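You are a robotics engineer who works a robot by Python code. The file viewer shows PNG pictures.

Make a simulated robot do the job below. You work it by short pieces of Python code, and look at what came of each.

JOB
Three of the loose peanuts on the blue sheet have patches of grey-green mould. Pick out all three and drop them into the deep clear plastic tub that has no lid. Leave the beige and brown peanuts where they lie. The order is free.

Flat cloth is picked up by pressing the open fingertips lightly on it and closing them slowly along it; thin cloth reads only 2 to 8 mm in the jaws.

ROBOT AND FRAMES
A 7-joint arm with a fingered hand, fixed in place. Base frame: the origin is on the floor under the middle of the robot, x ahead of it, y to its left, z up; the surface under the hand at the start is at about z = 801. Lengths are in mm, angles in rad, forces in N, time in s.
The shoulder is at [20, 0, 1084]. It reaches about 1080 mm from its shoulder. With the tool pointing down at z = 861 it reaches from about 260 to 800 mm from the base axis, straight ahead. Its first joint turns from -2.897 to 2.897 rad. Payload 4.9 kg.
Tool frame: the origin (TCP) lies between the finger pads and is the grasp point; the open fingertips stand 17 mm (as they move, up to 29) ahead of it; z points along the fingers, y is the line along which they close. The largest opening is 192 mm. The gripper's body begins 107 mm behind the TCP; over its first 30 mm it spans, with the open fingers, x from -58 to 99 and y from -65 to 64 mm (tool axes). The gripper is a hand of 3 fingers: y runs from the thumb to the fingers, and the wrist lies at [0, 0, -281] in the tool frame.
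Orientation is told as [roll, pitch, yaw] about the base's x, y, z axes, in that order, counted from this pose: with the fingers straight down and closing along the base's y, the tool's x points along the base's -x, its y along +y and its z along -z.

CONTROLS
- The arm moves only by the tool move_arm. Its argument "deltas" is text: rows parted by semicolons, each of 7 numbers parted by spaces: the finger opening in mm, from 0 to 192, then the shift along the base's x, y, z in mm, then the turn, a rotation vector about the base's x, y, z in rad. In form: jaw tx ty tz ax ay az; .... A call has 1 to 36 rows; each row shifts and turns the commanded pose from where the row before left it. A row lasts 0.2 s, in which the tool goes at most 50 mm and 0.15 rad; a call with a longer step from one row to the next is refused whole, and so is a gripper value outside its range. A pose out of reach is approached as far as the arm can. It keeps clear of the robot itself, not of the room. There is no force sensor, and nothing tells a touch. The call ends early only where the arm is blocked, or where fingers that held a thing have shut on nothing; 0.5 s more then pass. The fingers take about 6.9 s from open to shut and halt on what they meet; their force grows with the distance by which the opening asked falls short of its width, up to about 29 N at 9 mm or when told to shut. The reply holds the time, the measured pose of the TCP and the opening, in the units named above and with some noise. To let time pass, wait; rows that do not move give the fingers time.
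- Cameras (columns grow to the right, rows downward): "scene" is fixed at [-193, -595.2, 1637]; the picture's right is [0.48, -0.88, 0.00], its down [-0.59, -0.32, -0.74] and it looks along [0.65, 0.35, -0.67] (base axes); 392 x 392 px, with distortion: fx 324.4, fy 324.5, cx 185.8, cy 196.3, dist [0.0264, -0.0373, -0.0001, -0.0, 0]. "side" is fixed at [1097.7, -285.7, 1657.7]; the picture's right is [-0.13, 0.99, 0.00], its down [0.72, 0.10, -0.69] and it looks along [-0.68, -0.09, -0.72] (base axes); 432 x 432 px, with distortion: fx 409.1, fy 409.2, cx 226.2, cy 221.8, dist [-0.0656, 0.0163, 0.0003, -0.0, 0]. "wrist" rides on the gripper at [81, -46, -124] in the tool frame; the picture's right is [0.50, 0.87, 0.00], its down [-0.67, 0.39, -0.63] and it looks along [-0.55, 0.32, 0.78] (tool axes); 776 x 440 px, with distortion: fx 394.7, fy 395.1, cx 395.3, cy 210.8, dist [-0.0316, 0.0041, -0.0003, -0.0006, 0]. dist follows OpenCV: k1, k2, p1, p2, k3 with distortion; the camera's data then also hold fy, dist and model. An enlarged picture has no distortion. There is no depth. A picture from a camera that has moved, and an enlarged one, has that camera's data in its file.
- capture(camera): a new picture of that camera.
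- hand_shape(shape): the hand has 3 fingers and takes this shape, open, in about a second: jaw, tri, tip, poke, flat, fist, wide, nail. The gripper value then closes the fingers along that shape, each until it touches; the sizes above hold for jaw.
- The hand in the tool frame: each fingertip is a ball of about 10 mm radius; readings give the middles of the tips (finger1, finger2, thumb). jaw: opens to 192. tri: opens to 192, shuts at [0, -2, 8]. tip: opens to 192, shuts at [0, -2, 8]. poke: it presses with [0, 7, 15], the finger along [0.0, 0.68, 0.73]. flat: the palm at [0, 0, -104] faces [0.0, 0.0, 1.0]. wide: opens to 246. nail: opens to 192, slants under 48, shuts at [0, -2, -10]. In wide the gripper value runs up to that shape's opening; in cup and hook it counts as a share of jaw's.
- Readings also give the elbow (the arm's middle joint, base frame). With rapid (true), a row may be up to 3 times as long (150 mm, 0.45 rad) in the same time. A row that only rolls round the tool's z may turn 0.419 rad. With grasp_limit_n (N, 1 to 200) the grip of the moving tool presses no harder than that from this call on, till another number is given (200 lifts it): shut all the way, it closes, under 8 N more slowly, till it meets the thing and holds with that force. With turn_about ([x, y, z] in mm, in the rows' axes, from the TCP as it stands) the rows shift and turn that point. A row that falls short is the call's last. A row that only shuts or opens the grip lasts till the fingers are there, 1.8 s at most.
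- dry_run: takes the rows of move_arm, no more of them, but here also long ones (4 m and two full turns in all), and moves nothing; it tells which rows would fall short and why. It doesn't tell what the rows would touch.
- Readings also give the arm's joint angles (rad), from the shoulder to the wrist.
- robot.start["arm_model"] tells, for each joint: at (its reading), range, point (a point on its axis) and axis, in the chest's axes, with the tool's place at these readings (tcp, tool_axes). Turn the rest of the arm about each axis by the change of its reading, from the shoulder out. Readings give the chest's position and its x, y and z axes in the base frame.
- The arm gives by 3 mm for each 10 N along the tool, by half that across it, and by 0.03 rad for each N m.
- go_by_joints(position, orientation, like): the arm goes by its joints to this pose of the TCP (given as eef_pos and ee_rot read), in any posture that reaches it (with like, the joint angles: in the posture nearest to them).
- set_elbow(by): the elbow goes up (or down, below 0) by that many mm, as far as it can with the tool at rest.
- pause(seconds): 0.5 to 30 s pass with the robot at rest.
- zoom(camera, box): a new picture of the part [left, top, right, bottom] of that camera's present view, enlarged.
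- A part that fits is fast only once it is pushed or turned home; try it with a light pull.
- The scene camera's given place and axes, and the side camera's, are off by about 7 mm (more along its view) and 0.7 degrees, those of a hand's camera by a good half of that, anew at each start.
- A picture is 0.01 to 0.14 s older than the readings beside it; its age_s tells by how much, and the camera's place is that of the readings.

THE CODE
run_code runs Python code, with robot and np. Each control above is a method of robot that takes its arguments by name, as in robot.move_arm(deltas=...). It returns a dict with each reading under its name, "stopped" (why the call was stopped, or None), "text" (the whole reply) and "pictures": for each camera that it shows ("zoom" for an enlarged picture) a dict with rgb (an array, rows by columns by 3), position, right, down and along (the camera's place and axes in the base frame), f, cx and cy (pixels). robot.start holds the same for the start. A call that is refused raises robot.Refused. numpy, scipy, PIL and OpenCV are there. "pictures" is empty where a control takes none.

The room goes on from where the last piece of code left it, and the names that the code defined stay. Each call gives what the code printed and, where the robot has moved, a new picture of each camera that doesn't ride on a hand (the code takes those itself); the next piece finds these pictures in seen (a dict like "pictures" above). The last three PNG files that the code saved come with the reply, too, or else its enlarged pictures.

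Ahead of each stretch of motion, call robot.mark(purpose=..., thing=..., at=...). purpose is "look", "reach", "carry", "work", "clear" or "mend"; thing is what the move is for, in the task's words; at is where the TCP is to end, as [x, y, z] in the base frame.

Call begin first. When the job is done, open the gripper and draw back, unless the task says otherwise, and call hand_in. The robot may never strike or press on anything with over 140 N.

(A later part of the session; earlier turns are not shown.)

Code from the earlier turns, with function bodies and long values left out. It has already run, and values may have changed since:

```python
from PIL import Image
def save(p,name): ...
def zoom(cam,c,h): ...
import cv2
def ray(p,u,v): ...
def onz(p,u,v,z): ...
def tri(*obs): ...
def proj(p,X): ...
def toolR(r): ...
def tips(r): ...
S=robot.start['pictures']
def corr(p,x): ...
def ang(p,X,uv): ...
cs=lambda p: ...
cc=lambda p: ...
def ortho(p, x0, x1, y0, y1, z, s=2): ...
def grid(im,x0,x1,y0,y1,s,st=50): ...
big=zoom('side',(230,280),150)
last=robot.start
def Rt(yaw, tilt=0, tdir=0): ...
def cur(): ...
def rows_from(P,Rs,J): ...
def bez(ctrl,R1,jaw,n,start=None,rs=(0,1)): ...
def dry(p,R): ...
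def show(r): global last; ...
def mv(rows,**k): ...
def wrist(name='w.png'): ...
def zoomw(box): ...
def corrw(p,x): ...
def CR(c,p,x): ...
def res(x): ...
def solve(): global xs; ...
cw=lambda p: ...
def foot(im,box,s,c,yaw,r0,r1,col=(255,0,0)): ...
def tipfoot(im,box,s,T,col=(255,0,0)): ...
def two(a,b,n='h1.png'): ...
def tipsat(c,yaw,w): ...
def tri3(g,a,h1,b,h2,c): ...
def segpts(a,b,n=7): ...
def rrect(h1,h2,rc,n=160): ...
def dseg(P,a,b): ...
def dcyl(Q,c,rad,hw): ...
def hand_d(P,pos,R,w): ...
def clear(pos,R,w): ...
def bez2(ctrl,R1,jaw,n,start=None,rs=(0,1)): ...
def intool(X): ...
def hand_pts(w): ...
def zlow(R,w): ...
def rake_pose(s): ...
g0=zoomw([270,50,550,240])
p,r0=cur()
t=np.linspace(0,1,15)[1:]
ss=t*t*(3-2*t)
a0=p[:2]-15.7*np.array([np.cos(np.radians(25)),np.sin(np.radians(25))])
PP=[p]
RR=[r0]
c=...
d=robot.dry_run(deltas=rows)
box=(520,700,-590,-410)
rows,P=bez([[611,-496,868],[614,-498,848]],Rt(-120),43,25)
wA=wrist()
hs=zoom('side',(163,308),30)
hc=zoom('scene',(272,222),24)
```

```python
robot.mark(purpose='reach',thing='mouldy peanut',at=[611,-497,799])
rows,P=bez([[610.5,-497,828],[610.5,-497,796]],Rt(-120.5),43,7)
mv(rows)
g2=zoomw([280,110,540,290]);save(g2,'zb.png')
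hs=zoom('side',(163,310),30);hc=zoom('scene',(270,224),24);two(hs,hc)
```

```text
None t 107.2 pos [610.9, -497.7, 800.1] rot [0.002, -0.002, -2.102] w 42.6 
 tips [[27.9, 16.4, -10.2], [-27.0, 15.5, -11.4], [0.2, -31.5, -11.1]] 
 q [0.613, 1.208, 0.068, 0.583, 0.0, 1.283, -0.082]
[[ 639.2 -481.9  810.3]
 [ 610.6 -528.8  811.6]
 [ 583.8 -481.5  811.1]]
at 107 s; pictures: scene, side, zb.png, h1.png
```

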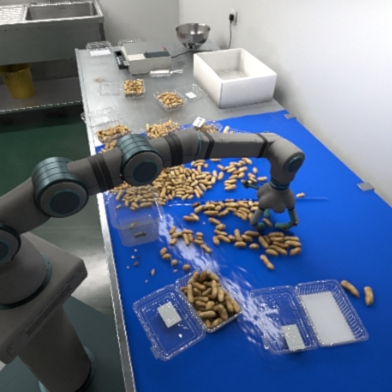

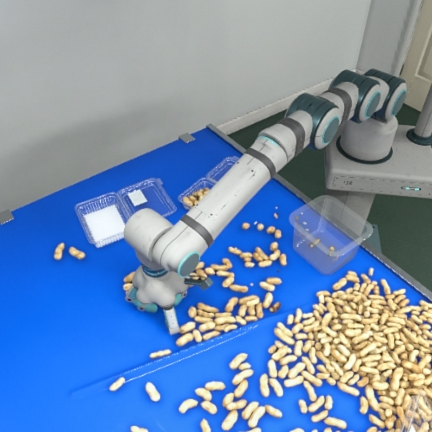

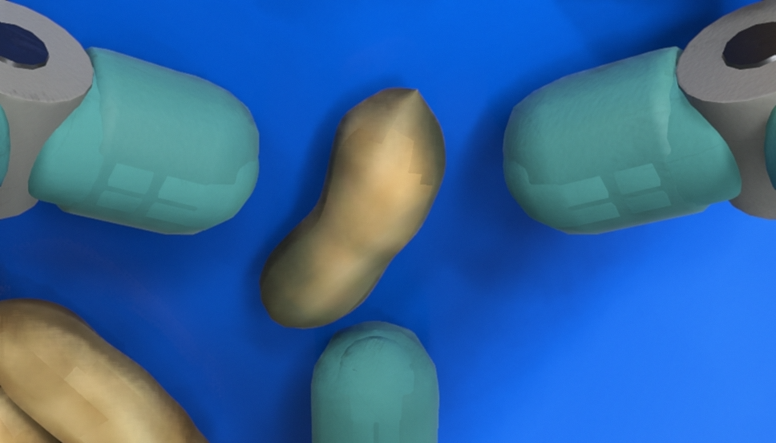

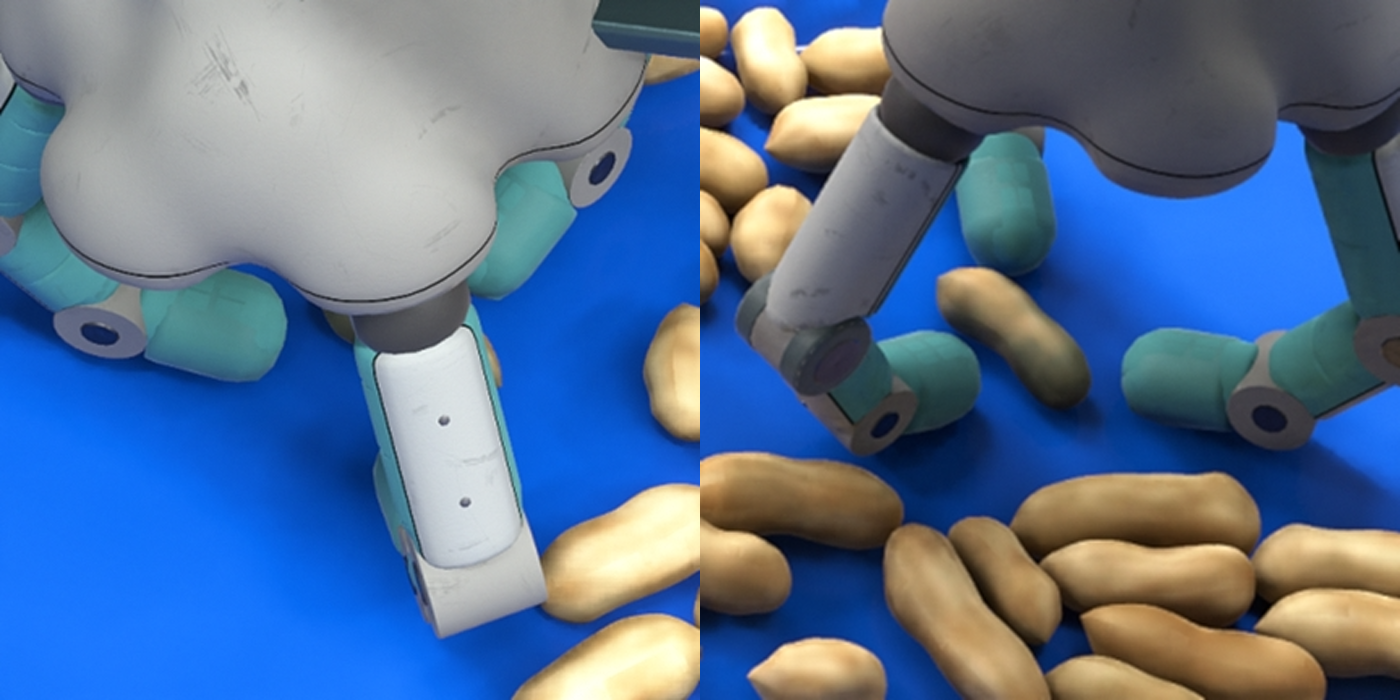

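```python
mv('0 0 0 -2.5 0 0 0; 0 0 0 0 0 0 0; 0 0 0 0 0 0 0; 0 0 0 0 0 0 0; 0 0 0 0 0 0 0; 0 0 0 0 0 0 0; 0 0 0 0 0 0 0',grasp_limit_n=4)
g0=zoomw([310,125,500,255]);save(g0,'zb.png')
hs=zoom('side',(165,312),16);hc=zoom('scene',(270,224),13);two(hs,hc)
```

```text
None t 108.8 pos [610.4, -498.2, 799.3] rot [0.005, 0.0, -2.1] w 22.8 
 tips [[15.7, 10.1, -11.6], [-16.6, 10.0, -12.4], [-0.4, -20.2, -12.4]] 
 q [0.613, 1.206, 0.07, 0.586, 0.0, 1.274, -0.082]
[[ 627.  -489.7  811. ]
 [ 610.6 -517.5  811.7]
 [ 592.7 -488.3  811.6]]
at 109 s; pictures: scene, side, zb.png, h1.png
```

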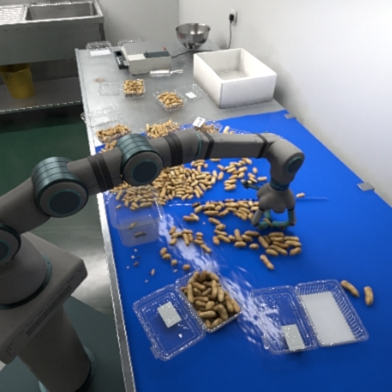

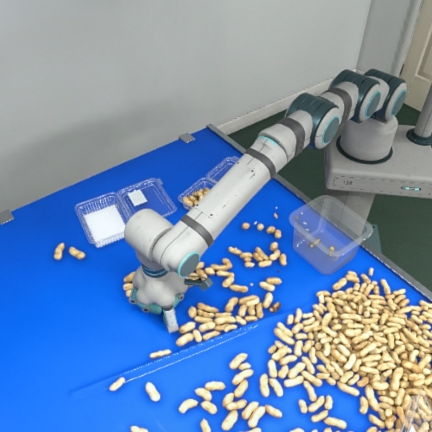

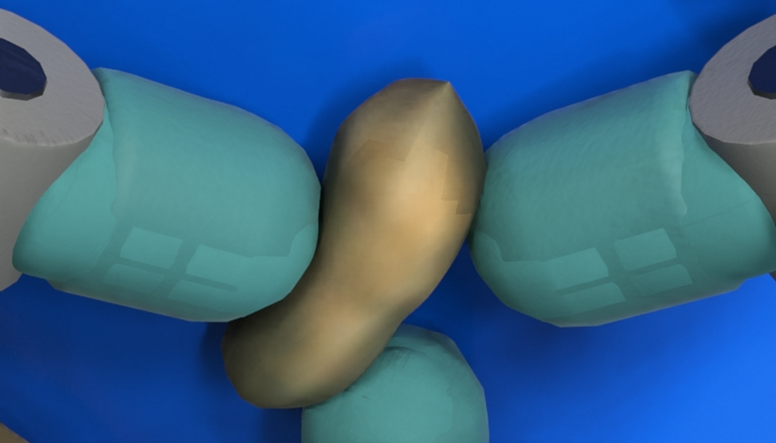

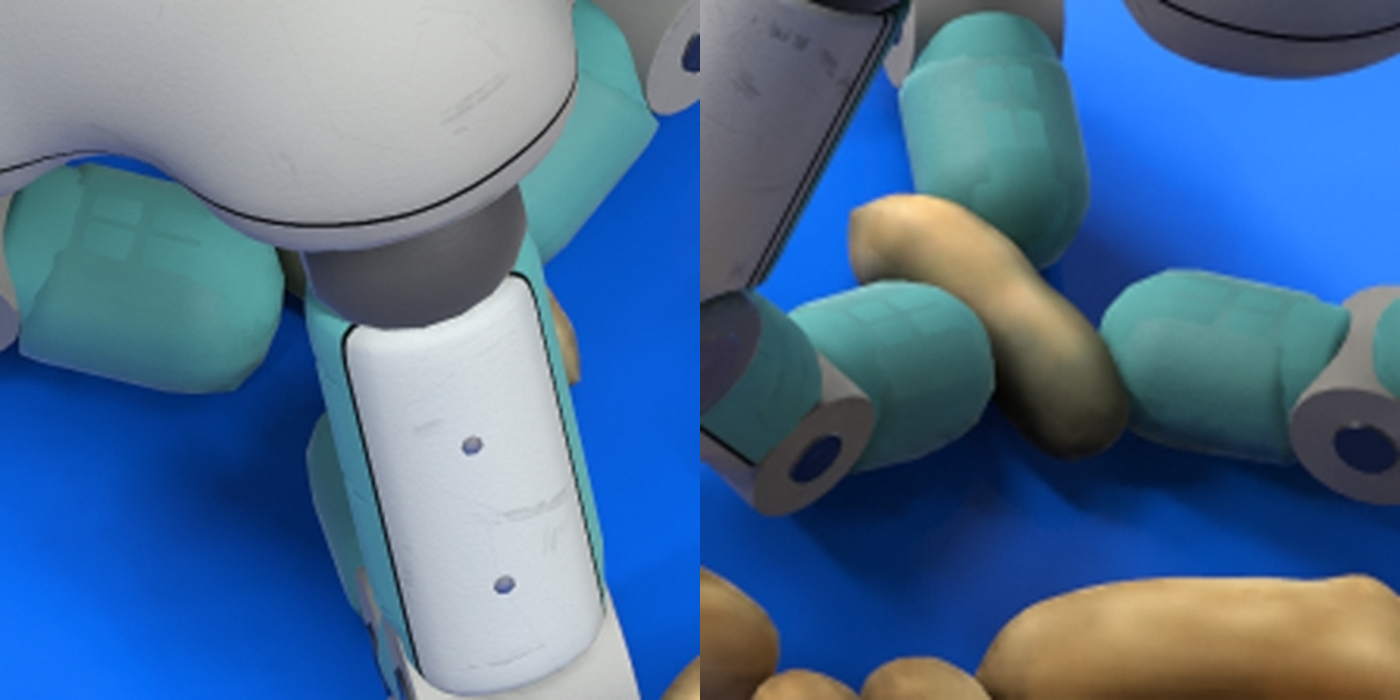

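```python
robot.mark(purpose='carry',thing='mouldy peanut',at=[373,-120,922])
mv('0 0 0 8 0 0 0; 0 0 0 8 0 0 0; 0 0 0 8 0 0 0')
g1=zoomw([310,125,500,255])
if not last['stopped']: show(robot.pause(seconds=0.7))
g2=zoomw([310,125,500,255])
Image.fromarray(np.vstack([g1['rgb'],g2['rgb']])).save('zb.png')
```

```text
None t 109.8 pos [609.5, -497.4, 818.4] rot [0.001, 0.0, -2.101] w 21.0 
 tips [[16.7, 9.8, -11.3], [-14.6, 9.1, -11.4], [0.3, -20.3, -10.5]] 
 q [0.613, 1.171, 0.07, 0.602, 0.0, 1.297, -0.082]
[[ 626.4 -487.9  829.7]
 [ 610.  -514.6  829.8]
 [ 592.1 -486.9  828.9]]
None t 110.5 pos [609.6, -497.4, 818.3] rot [0.001, 0.0, -2.101] w 21.4 
 tips [[16.5, 9.2, -11.8], [-15.3, 9.4, -11.3], [0.3, -20.3, -10.5]] 
 q [0.613, 1.173, 0.068, 0.6, 0.0, 1.297, -0.082]
[[ 625.9 -487.8  830.1]
 [ 610.  -515.3  829.6]
 [ 592.2 -486.9  828.8]]
at 111 s; pictures: scene, side, zb.png
```

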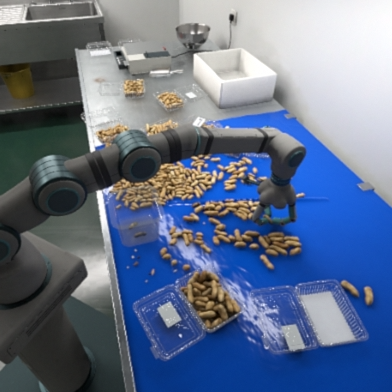

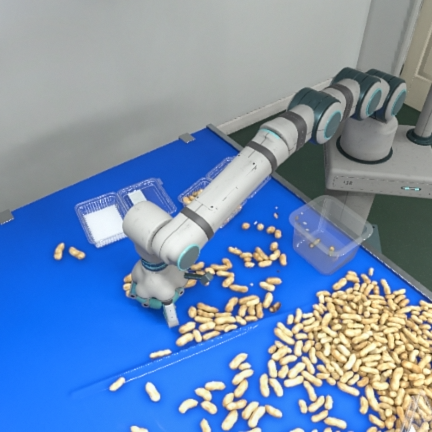

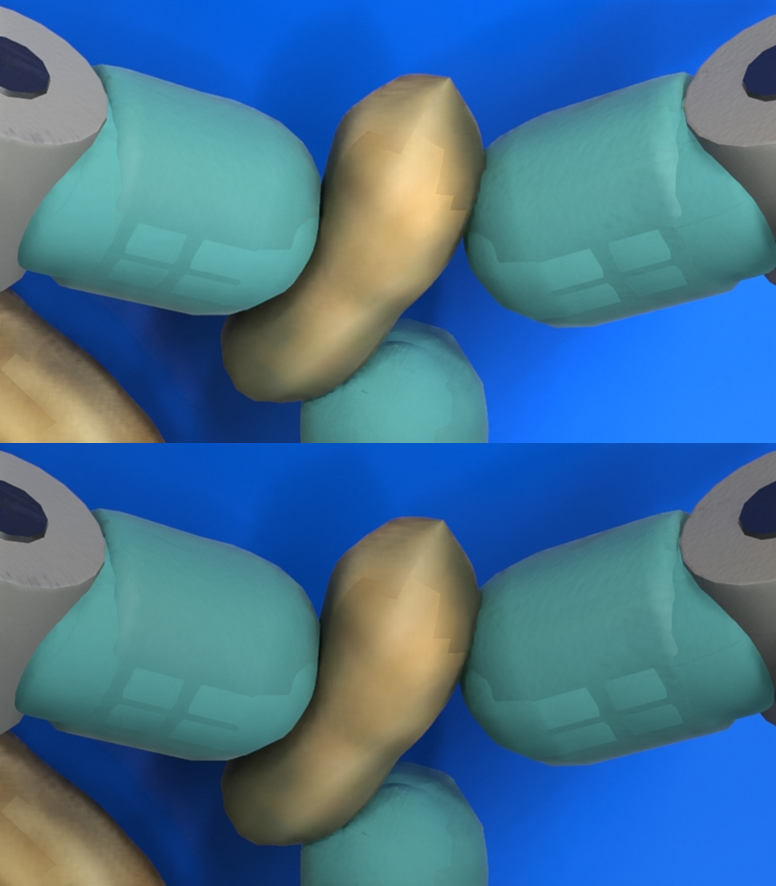

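```python
show(robot.pause(seconds=1.0));g3=zoomw([310,125,500,255])
show(robot.pause(seconds=0.7));g4=zoomw([310,125,500,255])
Image.fromarray(np.vstack([g3['rgb'],g4['rgb']])).save('zb.png')
def pm(g):
    x=g['rgb'].astype(int);m=(x[...,0]>x[...,2]+5);m[:,:215]=0;ys,xs_=np.nonzero(m);return xs_.mean().round(1),ys.mean().round(1),m.sum()
print([pm(g) for g in (g0,g1,g2,g3,g4)])
```

```text
None t 111.5 pos [609.6, -497.4, 818.3] rot [0.001, 0.0, -2.101] w 21.4 
 tips [[16.5, 9.2, -11.8], [-15.8, 8.9, -11.5], [0.3, -20.3, -10.5]] 
 q [0.613, 1.173, 0.068, 0.6, 0.0, 1.297, -0.082]
[[ 625.9 -487.8  830.1]
 [ 609.3 -515.5  829.8]
 [ 592.2 -486.9  828.8]]
None t 112.2 pos [609.6, -497.4, 818.3] rot [0.001, 0.0, -2.101] w 21.3 
 tips [[16.5, 9.2, -11.8], [-15.8, 8.9, -11.5], [0.3, -20.3, -10.5]] 
 q [0.613, 1.173, 0.068, 0.6, 0.0, 1.297, -0.082]
[[ 625.9 -487.8  830.1]
 [ 609.3 -515.5  829.8]
 [ 592.2 -486.9  828.8]]
[(np.float64(368.5), np.float64(247.2), np.int64(42494)), (np.float64(369.5), np.float64(240.2), np.int64(42833)), (np.float64(374.2), np.float64(237.7), np.int64(42887)), (np.float64(373.7), np.float64(238.0), np.int64(42727)), (np.float64(375.4), np.float64(237.8), np.int64(42877))]
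at 112 s; pictures: scene, side, zb.png
```

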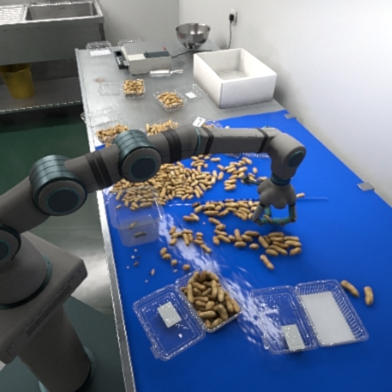

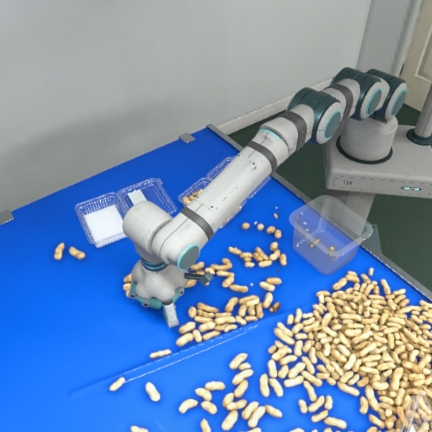

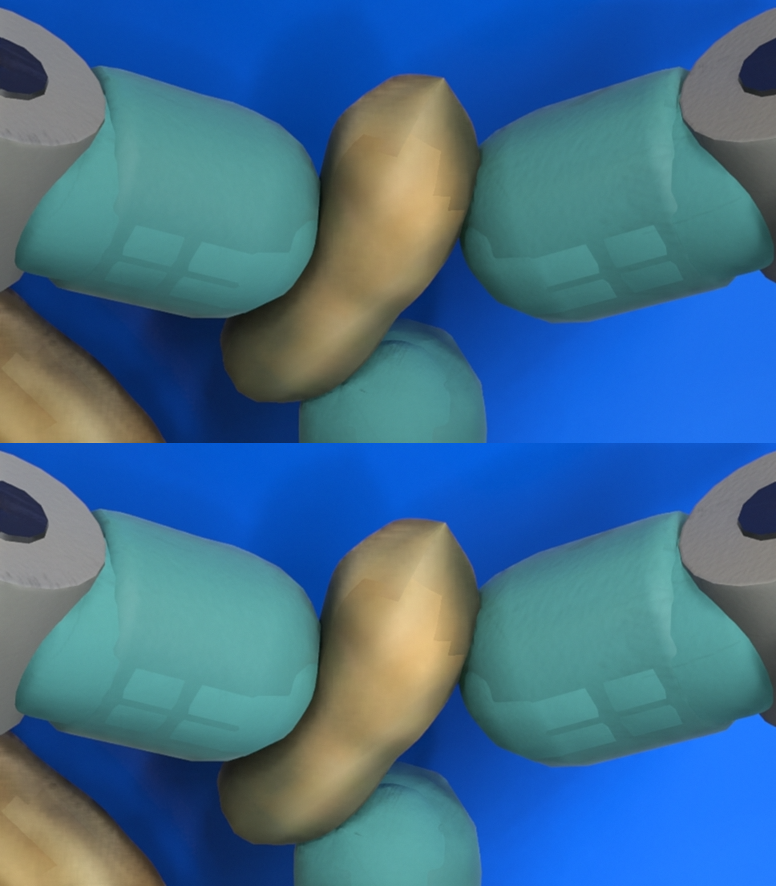

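```python
p,r0=cur()
rows,P,Rs=bez2([[585,-462,900],[390,-145,1040],[373,-119,922]],r0,0,22)
print([(tuple(p.round()),c) for p,R in zip(P,Rs) if (c:={k:v for k,v in clear(p,R,20).items() if k!='A'})])
d=robot.dry_run(deltas=rows);print(d['text'])
if d['text'].startswith('every'):
    mv(rows)
    g1=zoomw([200,0,600,260])
    if not last['stopped'] and last['width']>12 and np.linalg.norm(np.array(last['eef_pos'])-[373,-119,922])<15:
        robot.mark(purpose='clear',thing='mouldy peanut',at=[373,-119,922])
        mv('42 0 0 0 0 0 0')
    g2=zoomw([200,0,600,260])
    Image.fromarray(np.vstack([g1['rgb'],g2['rgb']])).save('zb.png')
```

```text
[]
every row is in reach
fingertips at the last pose, as now bent (base frame): [[388.0, -110.0, 933.0], [372.0, -137.0, 933.0], [355.0, -109.0, 933.0]]
None t 116.9 pos [373.9, -119.7, 921.7] rot [0.001, 0.0, -2.101] w 21.4 
 tips [[16.5, 9.2, -11.8], [-15.8, 8.9, -11.5], [0.3, -20.3, -10.5]] 
 q [0.141, -0.305, 0.438, 2.1, -0.002, 0.908, 0.389]
[[ 390.2 -110.1  933.5]
 [ 373.6 -137.8  933.2]
 [ 356.5 -109.2  932.2]]
None t 118.1 pos [373.7, -119.7, 921.9] rot [0.001, 0.0, -2.101] w 41.3 
 tips [[26.8, 15.0, -9.8], [-26.2, 15.7, -9.5], [0.0, -30.5, -9.9]] 
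 q [0.141, -0.305, 0.438, 2.1, 0.0, 0.908, 0.389]
[[ 400.2 -104.2  931.7]
 [ 374.  -150.2  931.4]
 [ 347.4 -104.3  931.8]]
at 118 s; pictures: scene, side, zb.png
```

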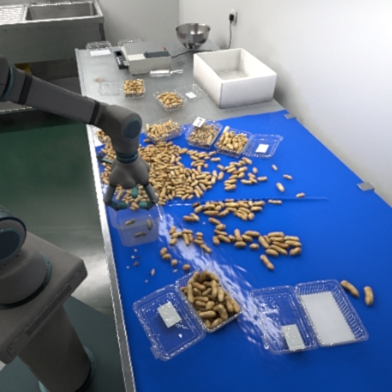

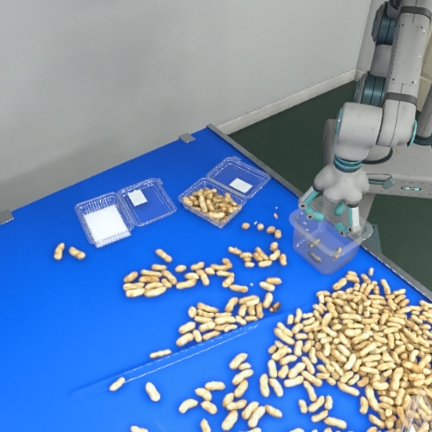

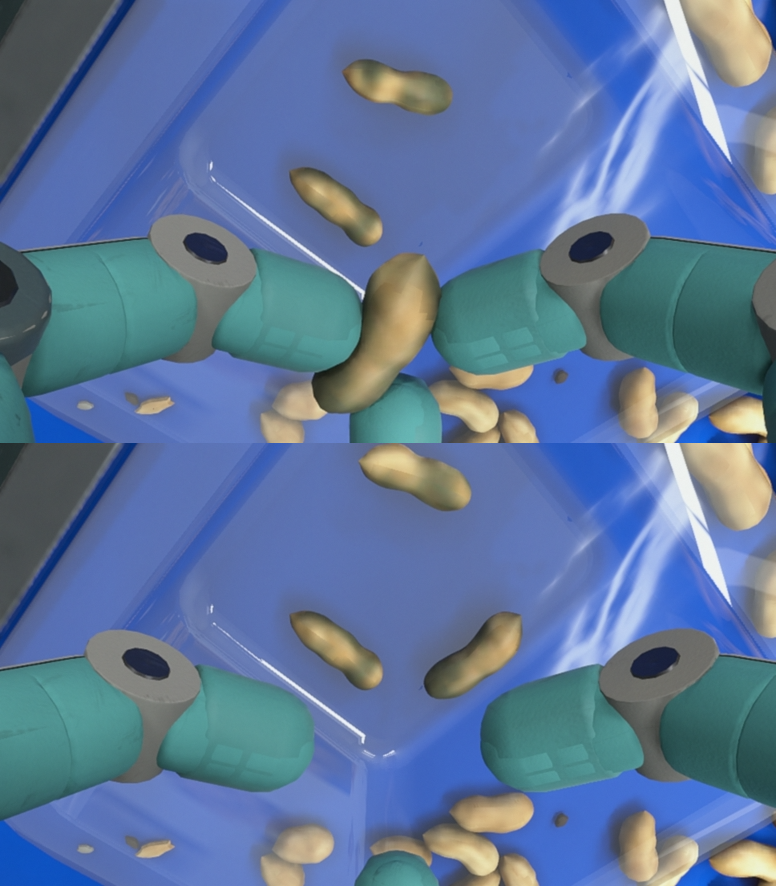

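```python
robot.mark(purpose='clear',thing='mouldy peanut',at=[385,-105,1120])
p,r0=cur()
rows,P=bez([[374,-119,1020],[385,-105,1120]],r0,110,11)
rr=rows.split('; ');rr[:2]=[x.replace('110.0','42.0',1) for x in rr[:2]]
mv('; '.join(rr),grasp_limit_n=10)
big2=zoom('side',(230,280),150);two(big,big2,'cmp.png')
T3=zoom('side',(330,235),60);T4=zoom('scene',(136,215),45);two(T3,T4,'tub.png')
f=robot.capture(camera='side')['pictures']['side']
a=S['side']['rgb'].astype(float);b=f['rgb'].astype(float)
df=np.abs(cv2.GaussianBlur(a,(3,3),0)-cv2.GaussianBlur(b,(3,3),0)).max(2)
Image.fromarray(np.hstack([b,np.repeat(np.clip(df*2,0,255)[...,None],3,2)]).astype('u1')).resize((1400,700)).save('diff.png')
```

```text
None t 120.7 pos [383.2, -103.5, 1121.6] rot [0.001, 0.0, -2.101] w 110.4 
 tips [[56.0, 31.6, 7.8], [-56.0, 31.4, 7.9], [0.3, -65.2, 8.1]] 
 q [0.098, -0.363, 0.225, 1.887, 0.0, 1.391, 0.435]
[[ 438.8  -71.2 1113.8]
 [ 382.  -167.7 1113.7]
 [ 327.1  -70.3 1113.4]]
at 121 s; pictures: scene, side, cmp.png, tub.png, diff.png
```

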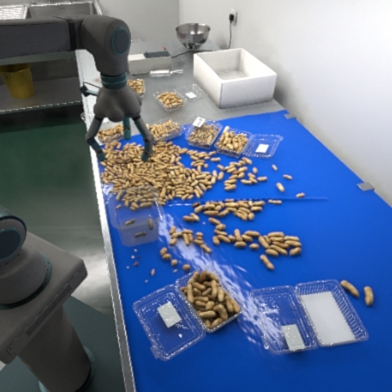

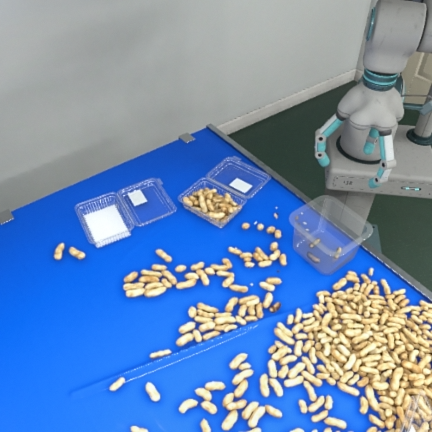

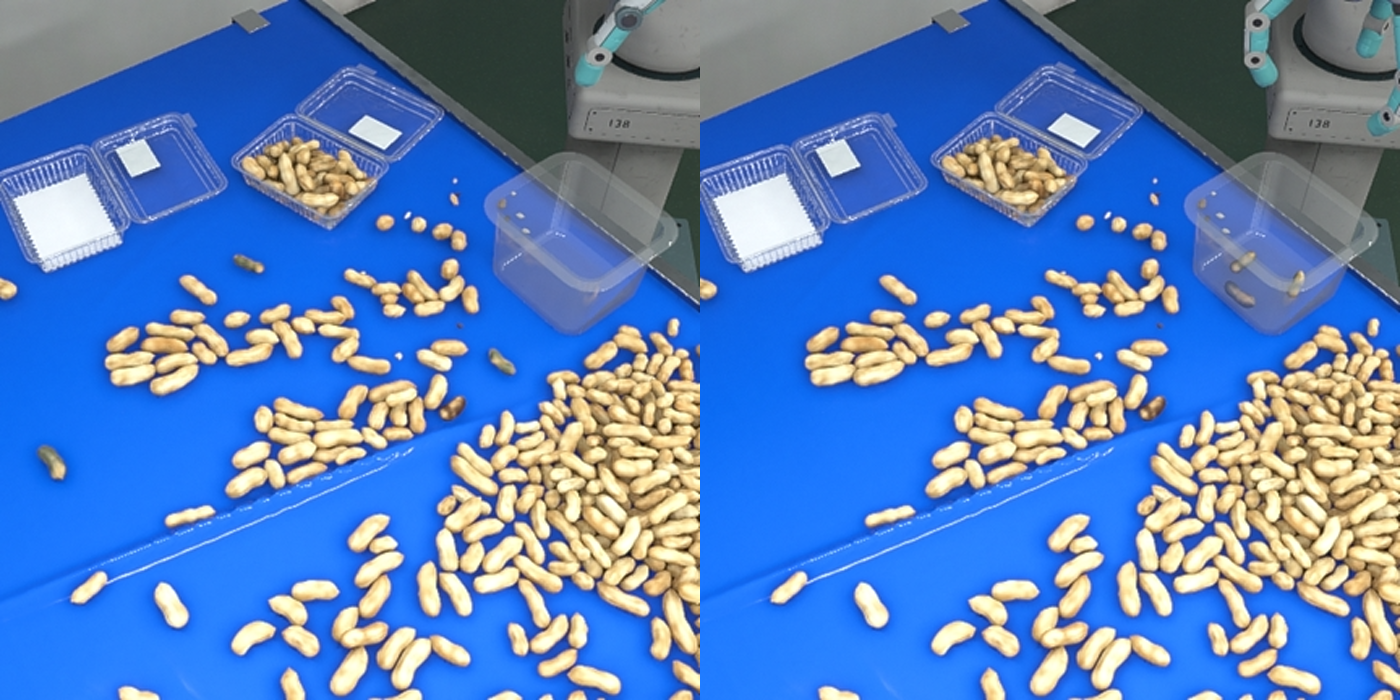

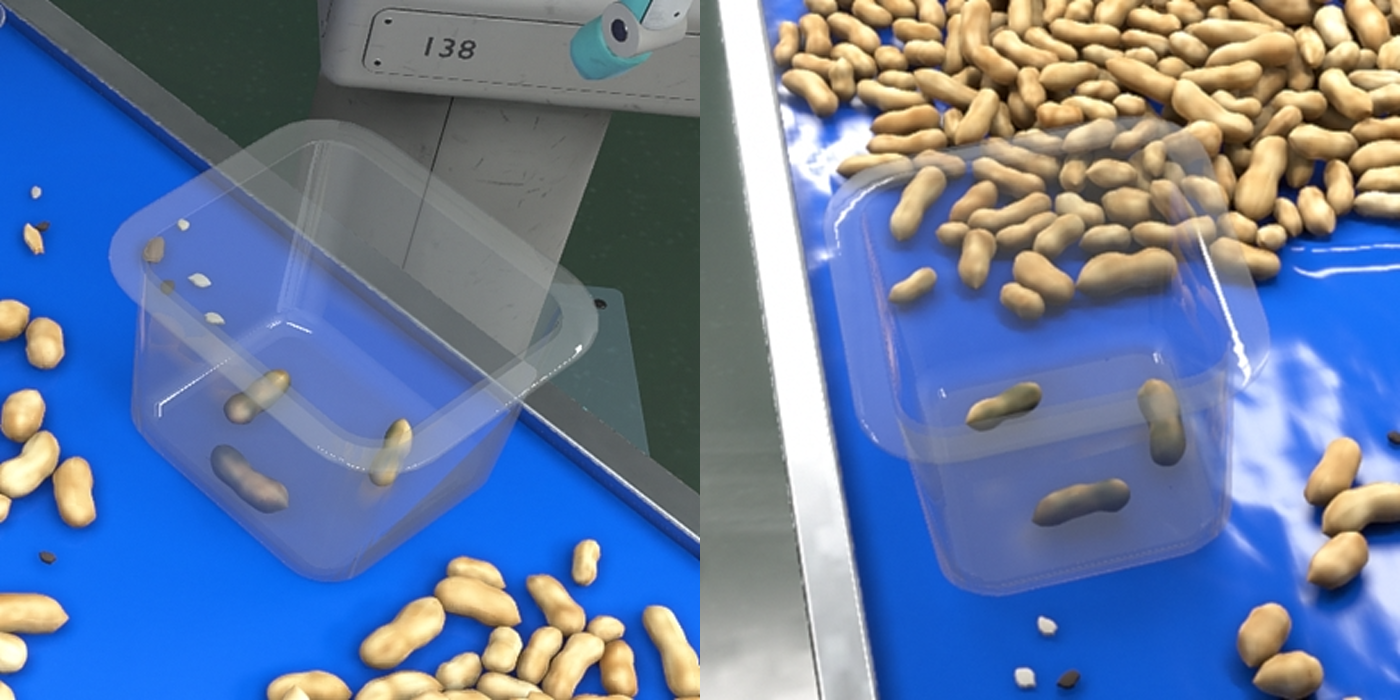

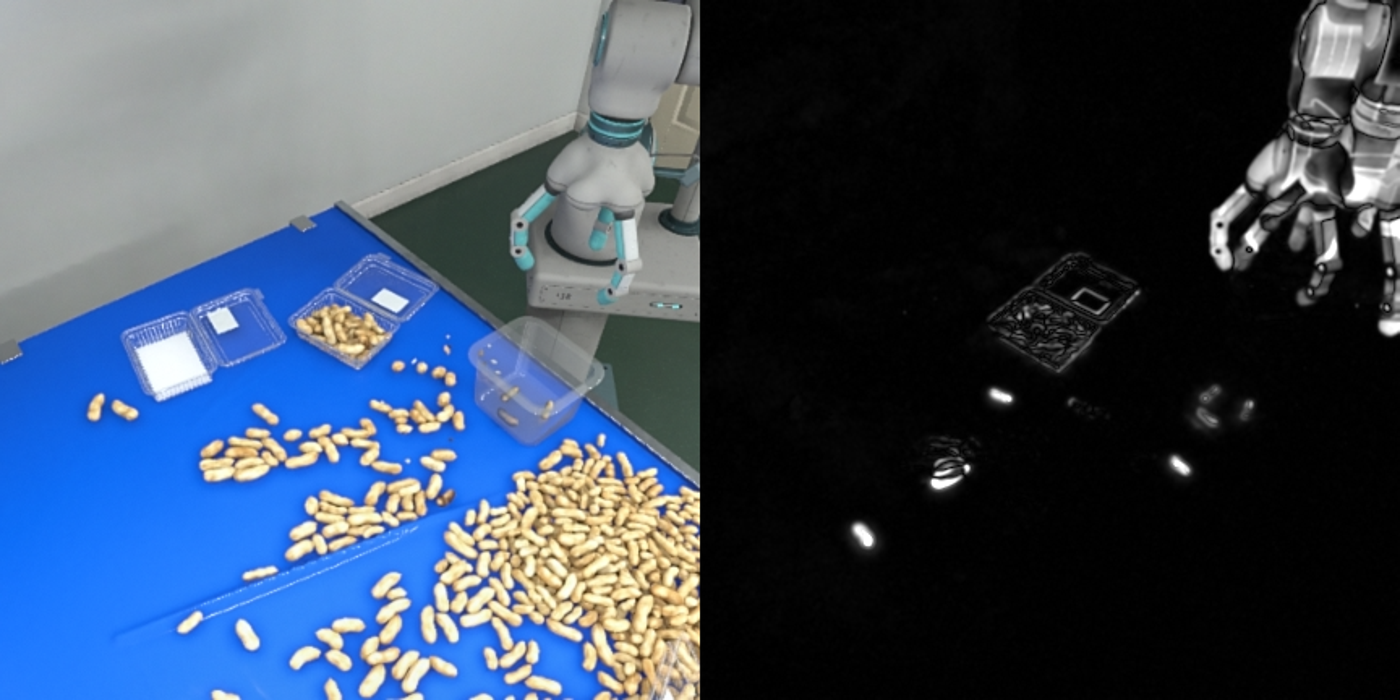

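Request:
hand_in()

```text
Handed in.
```

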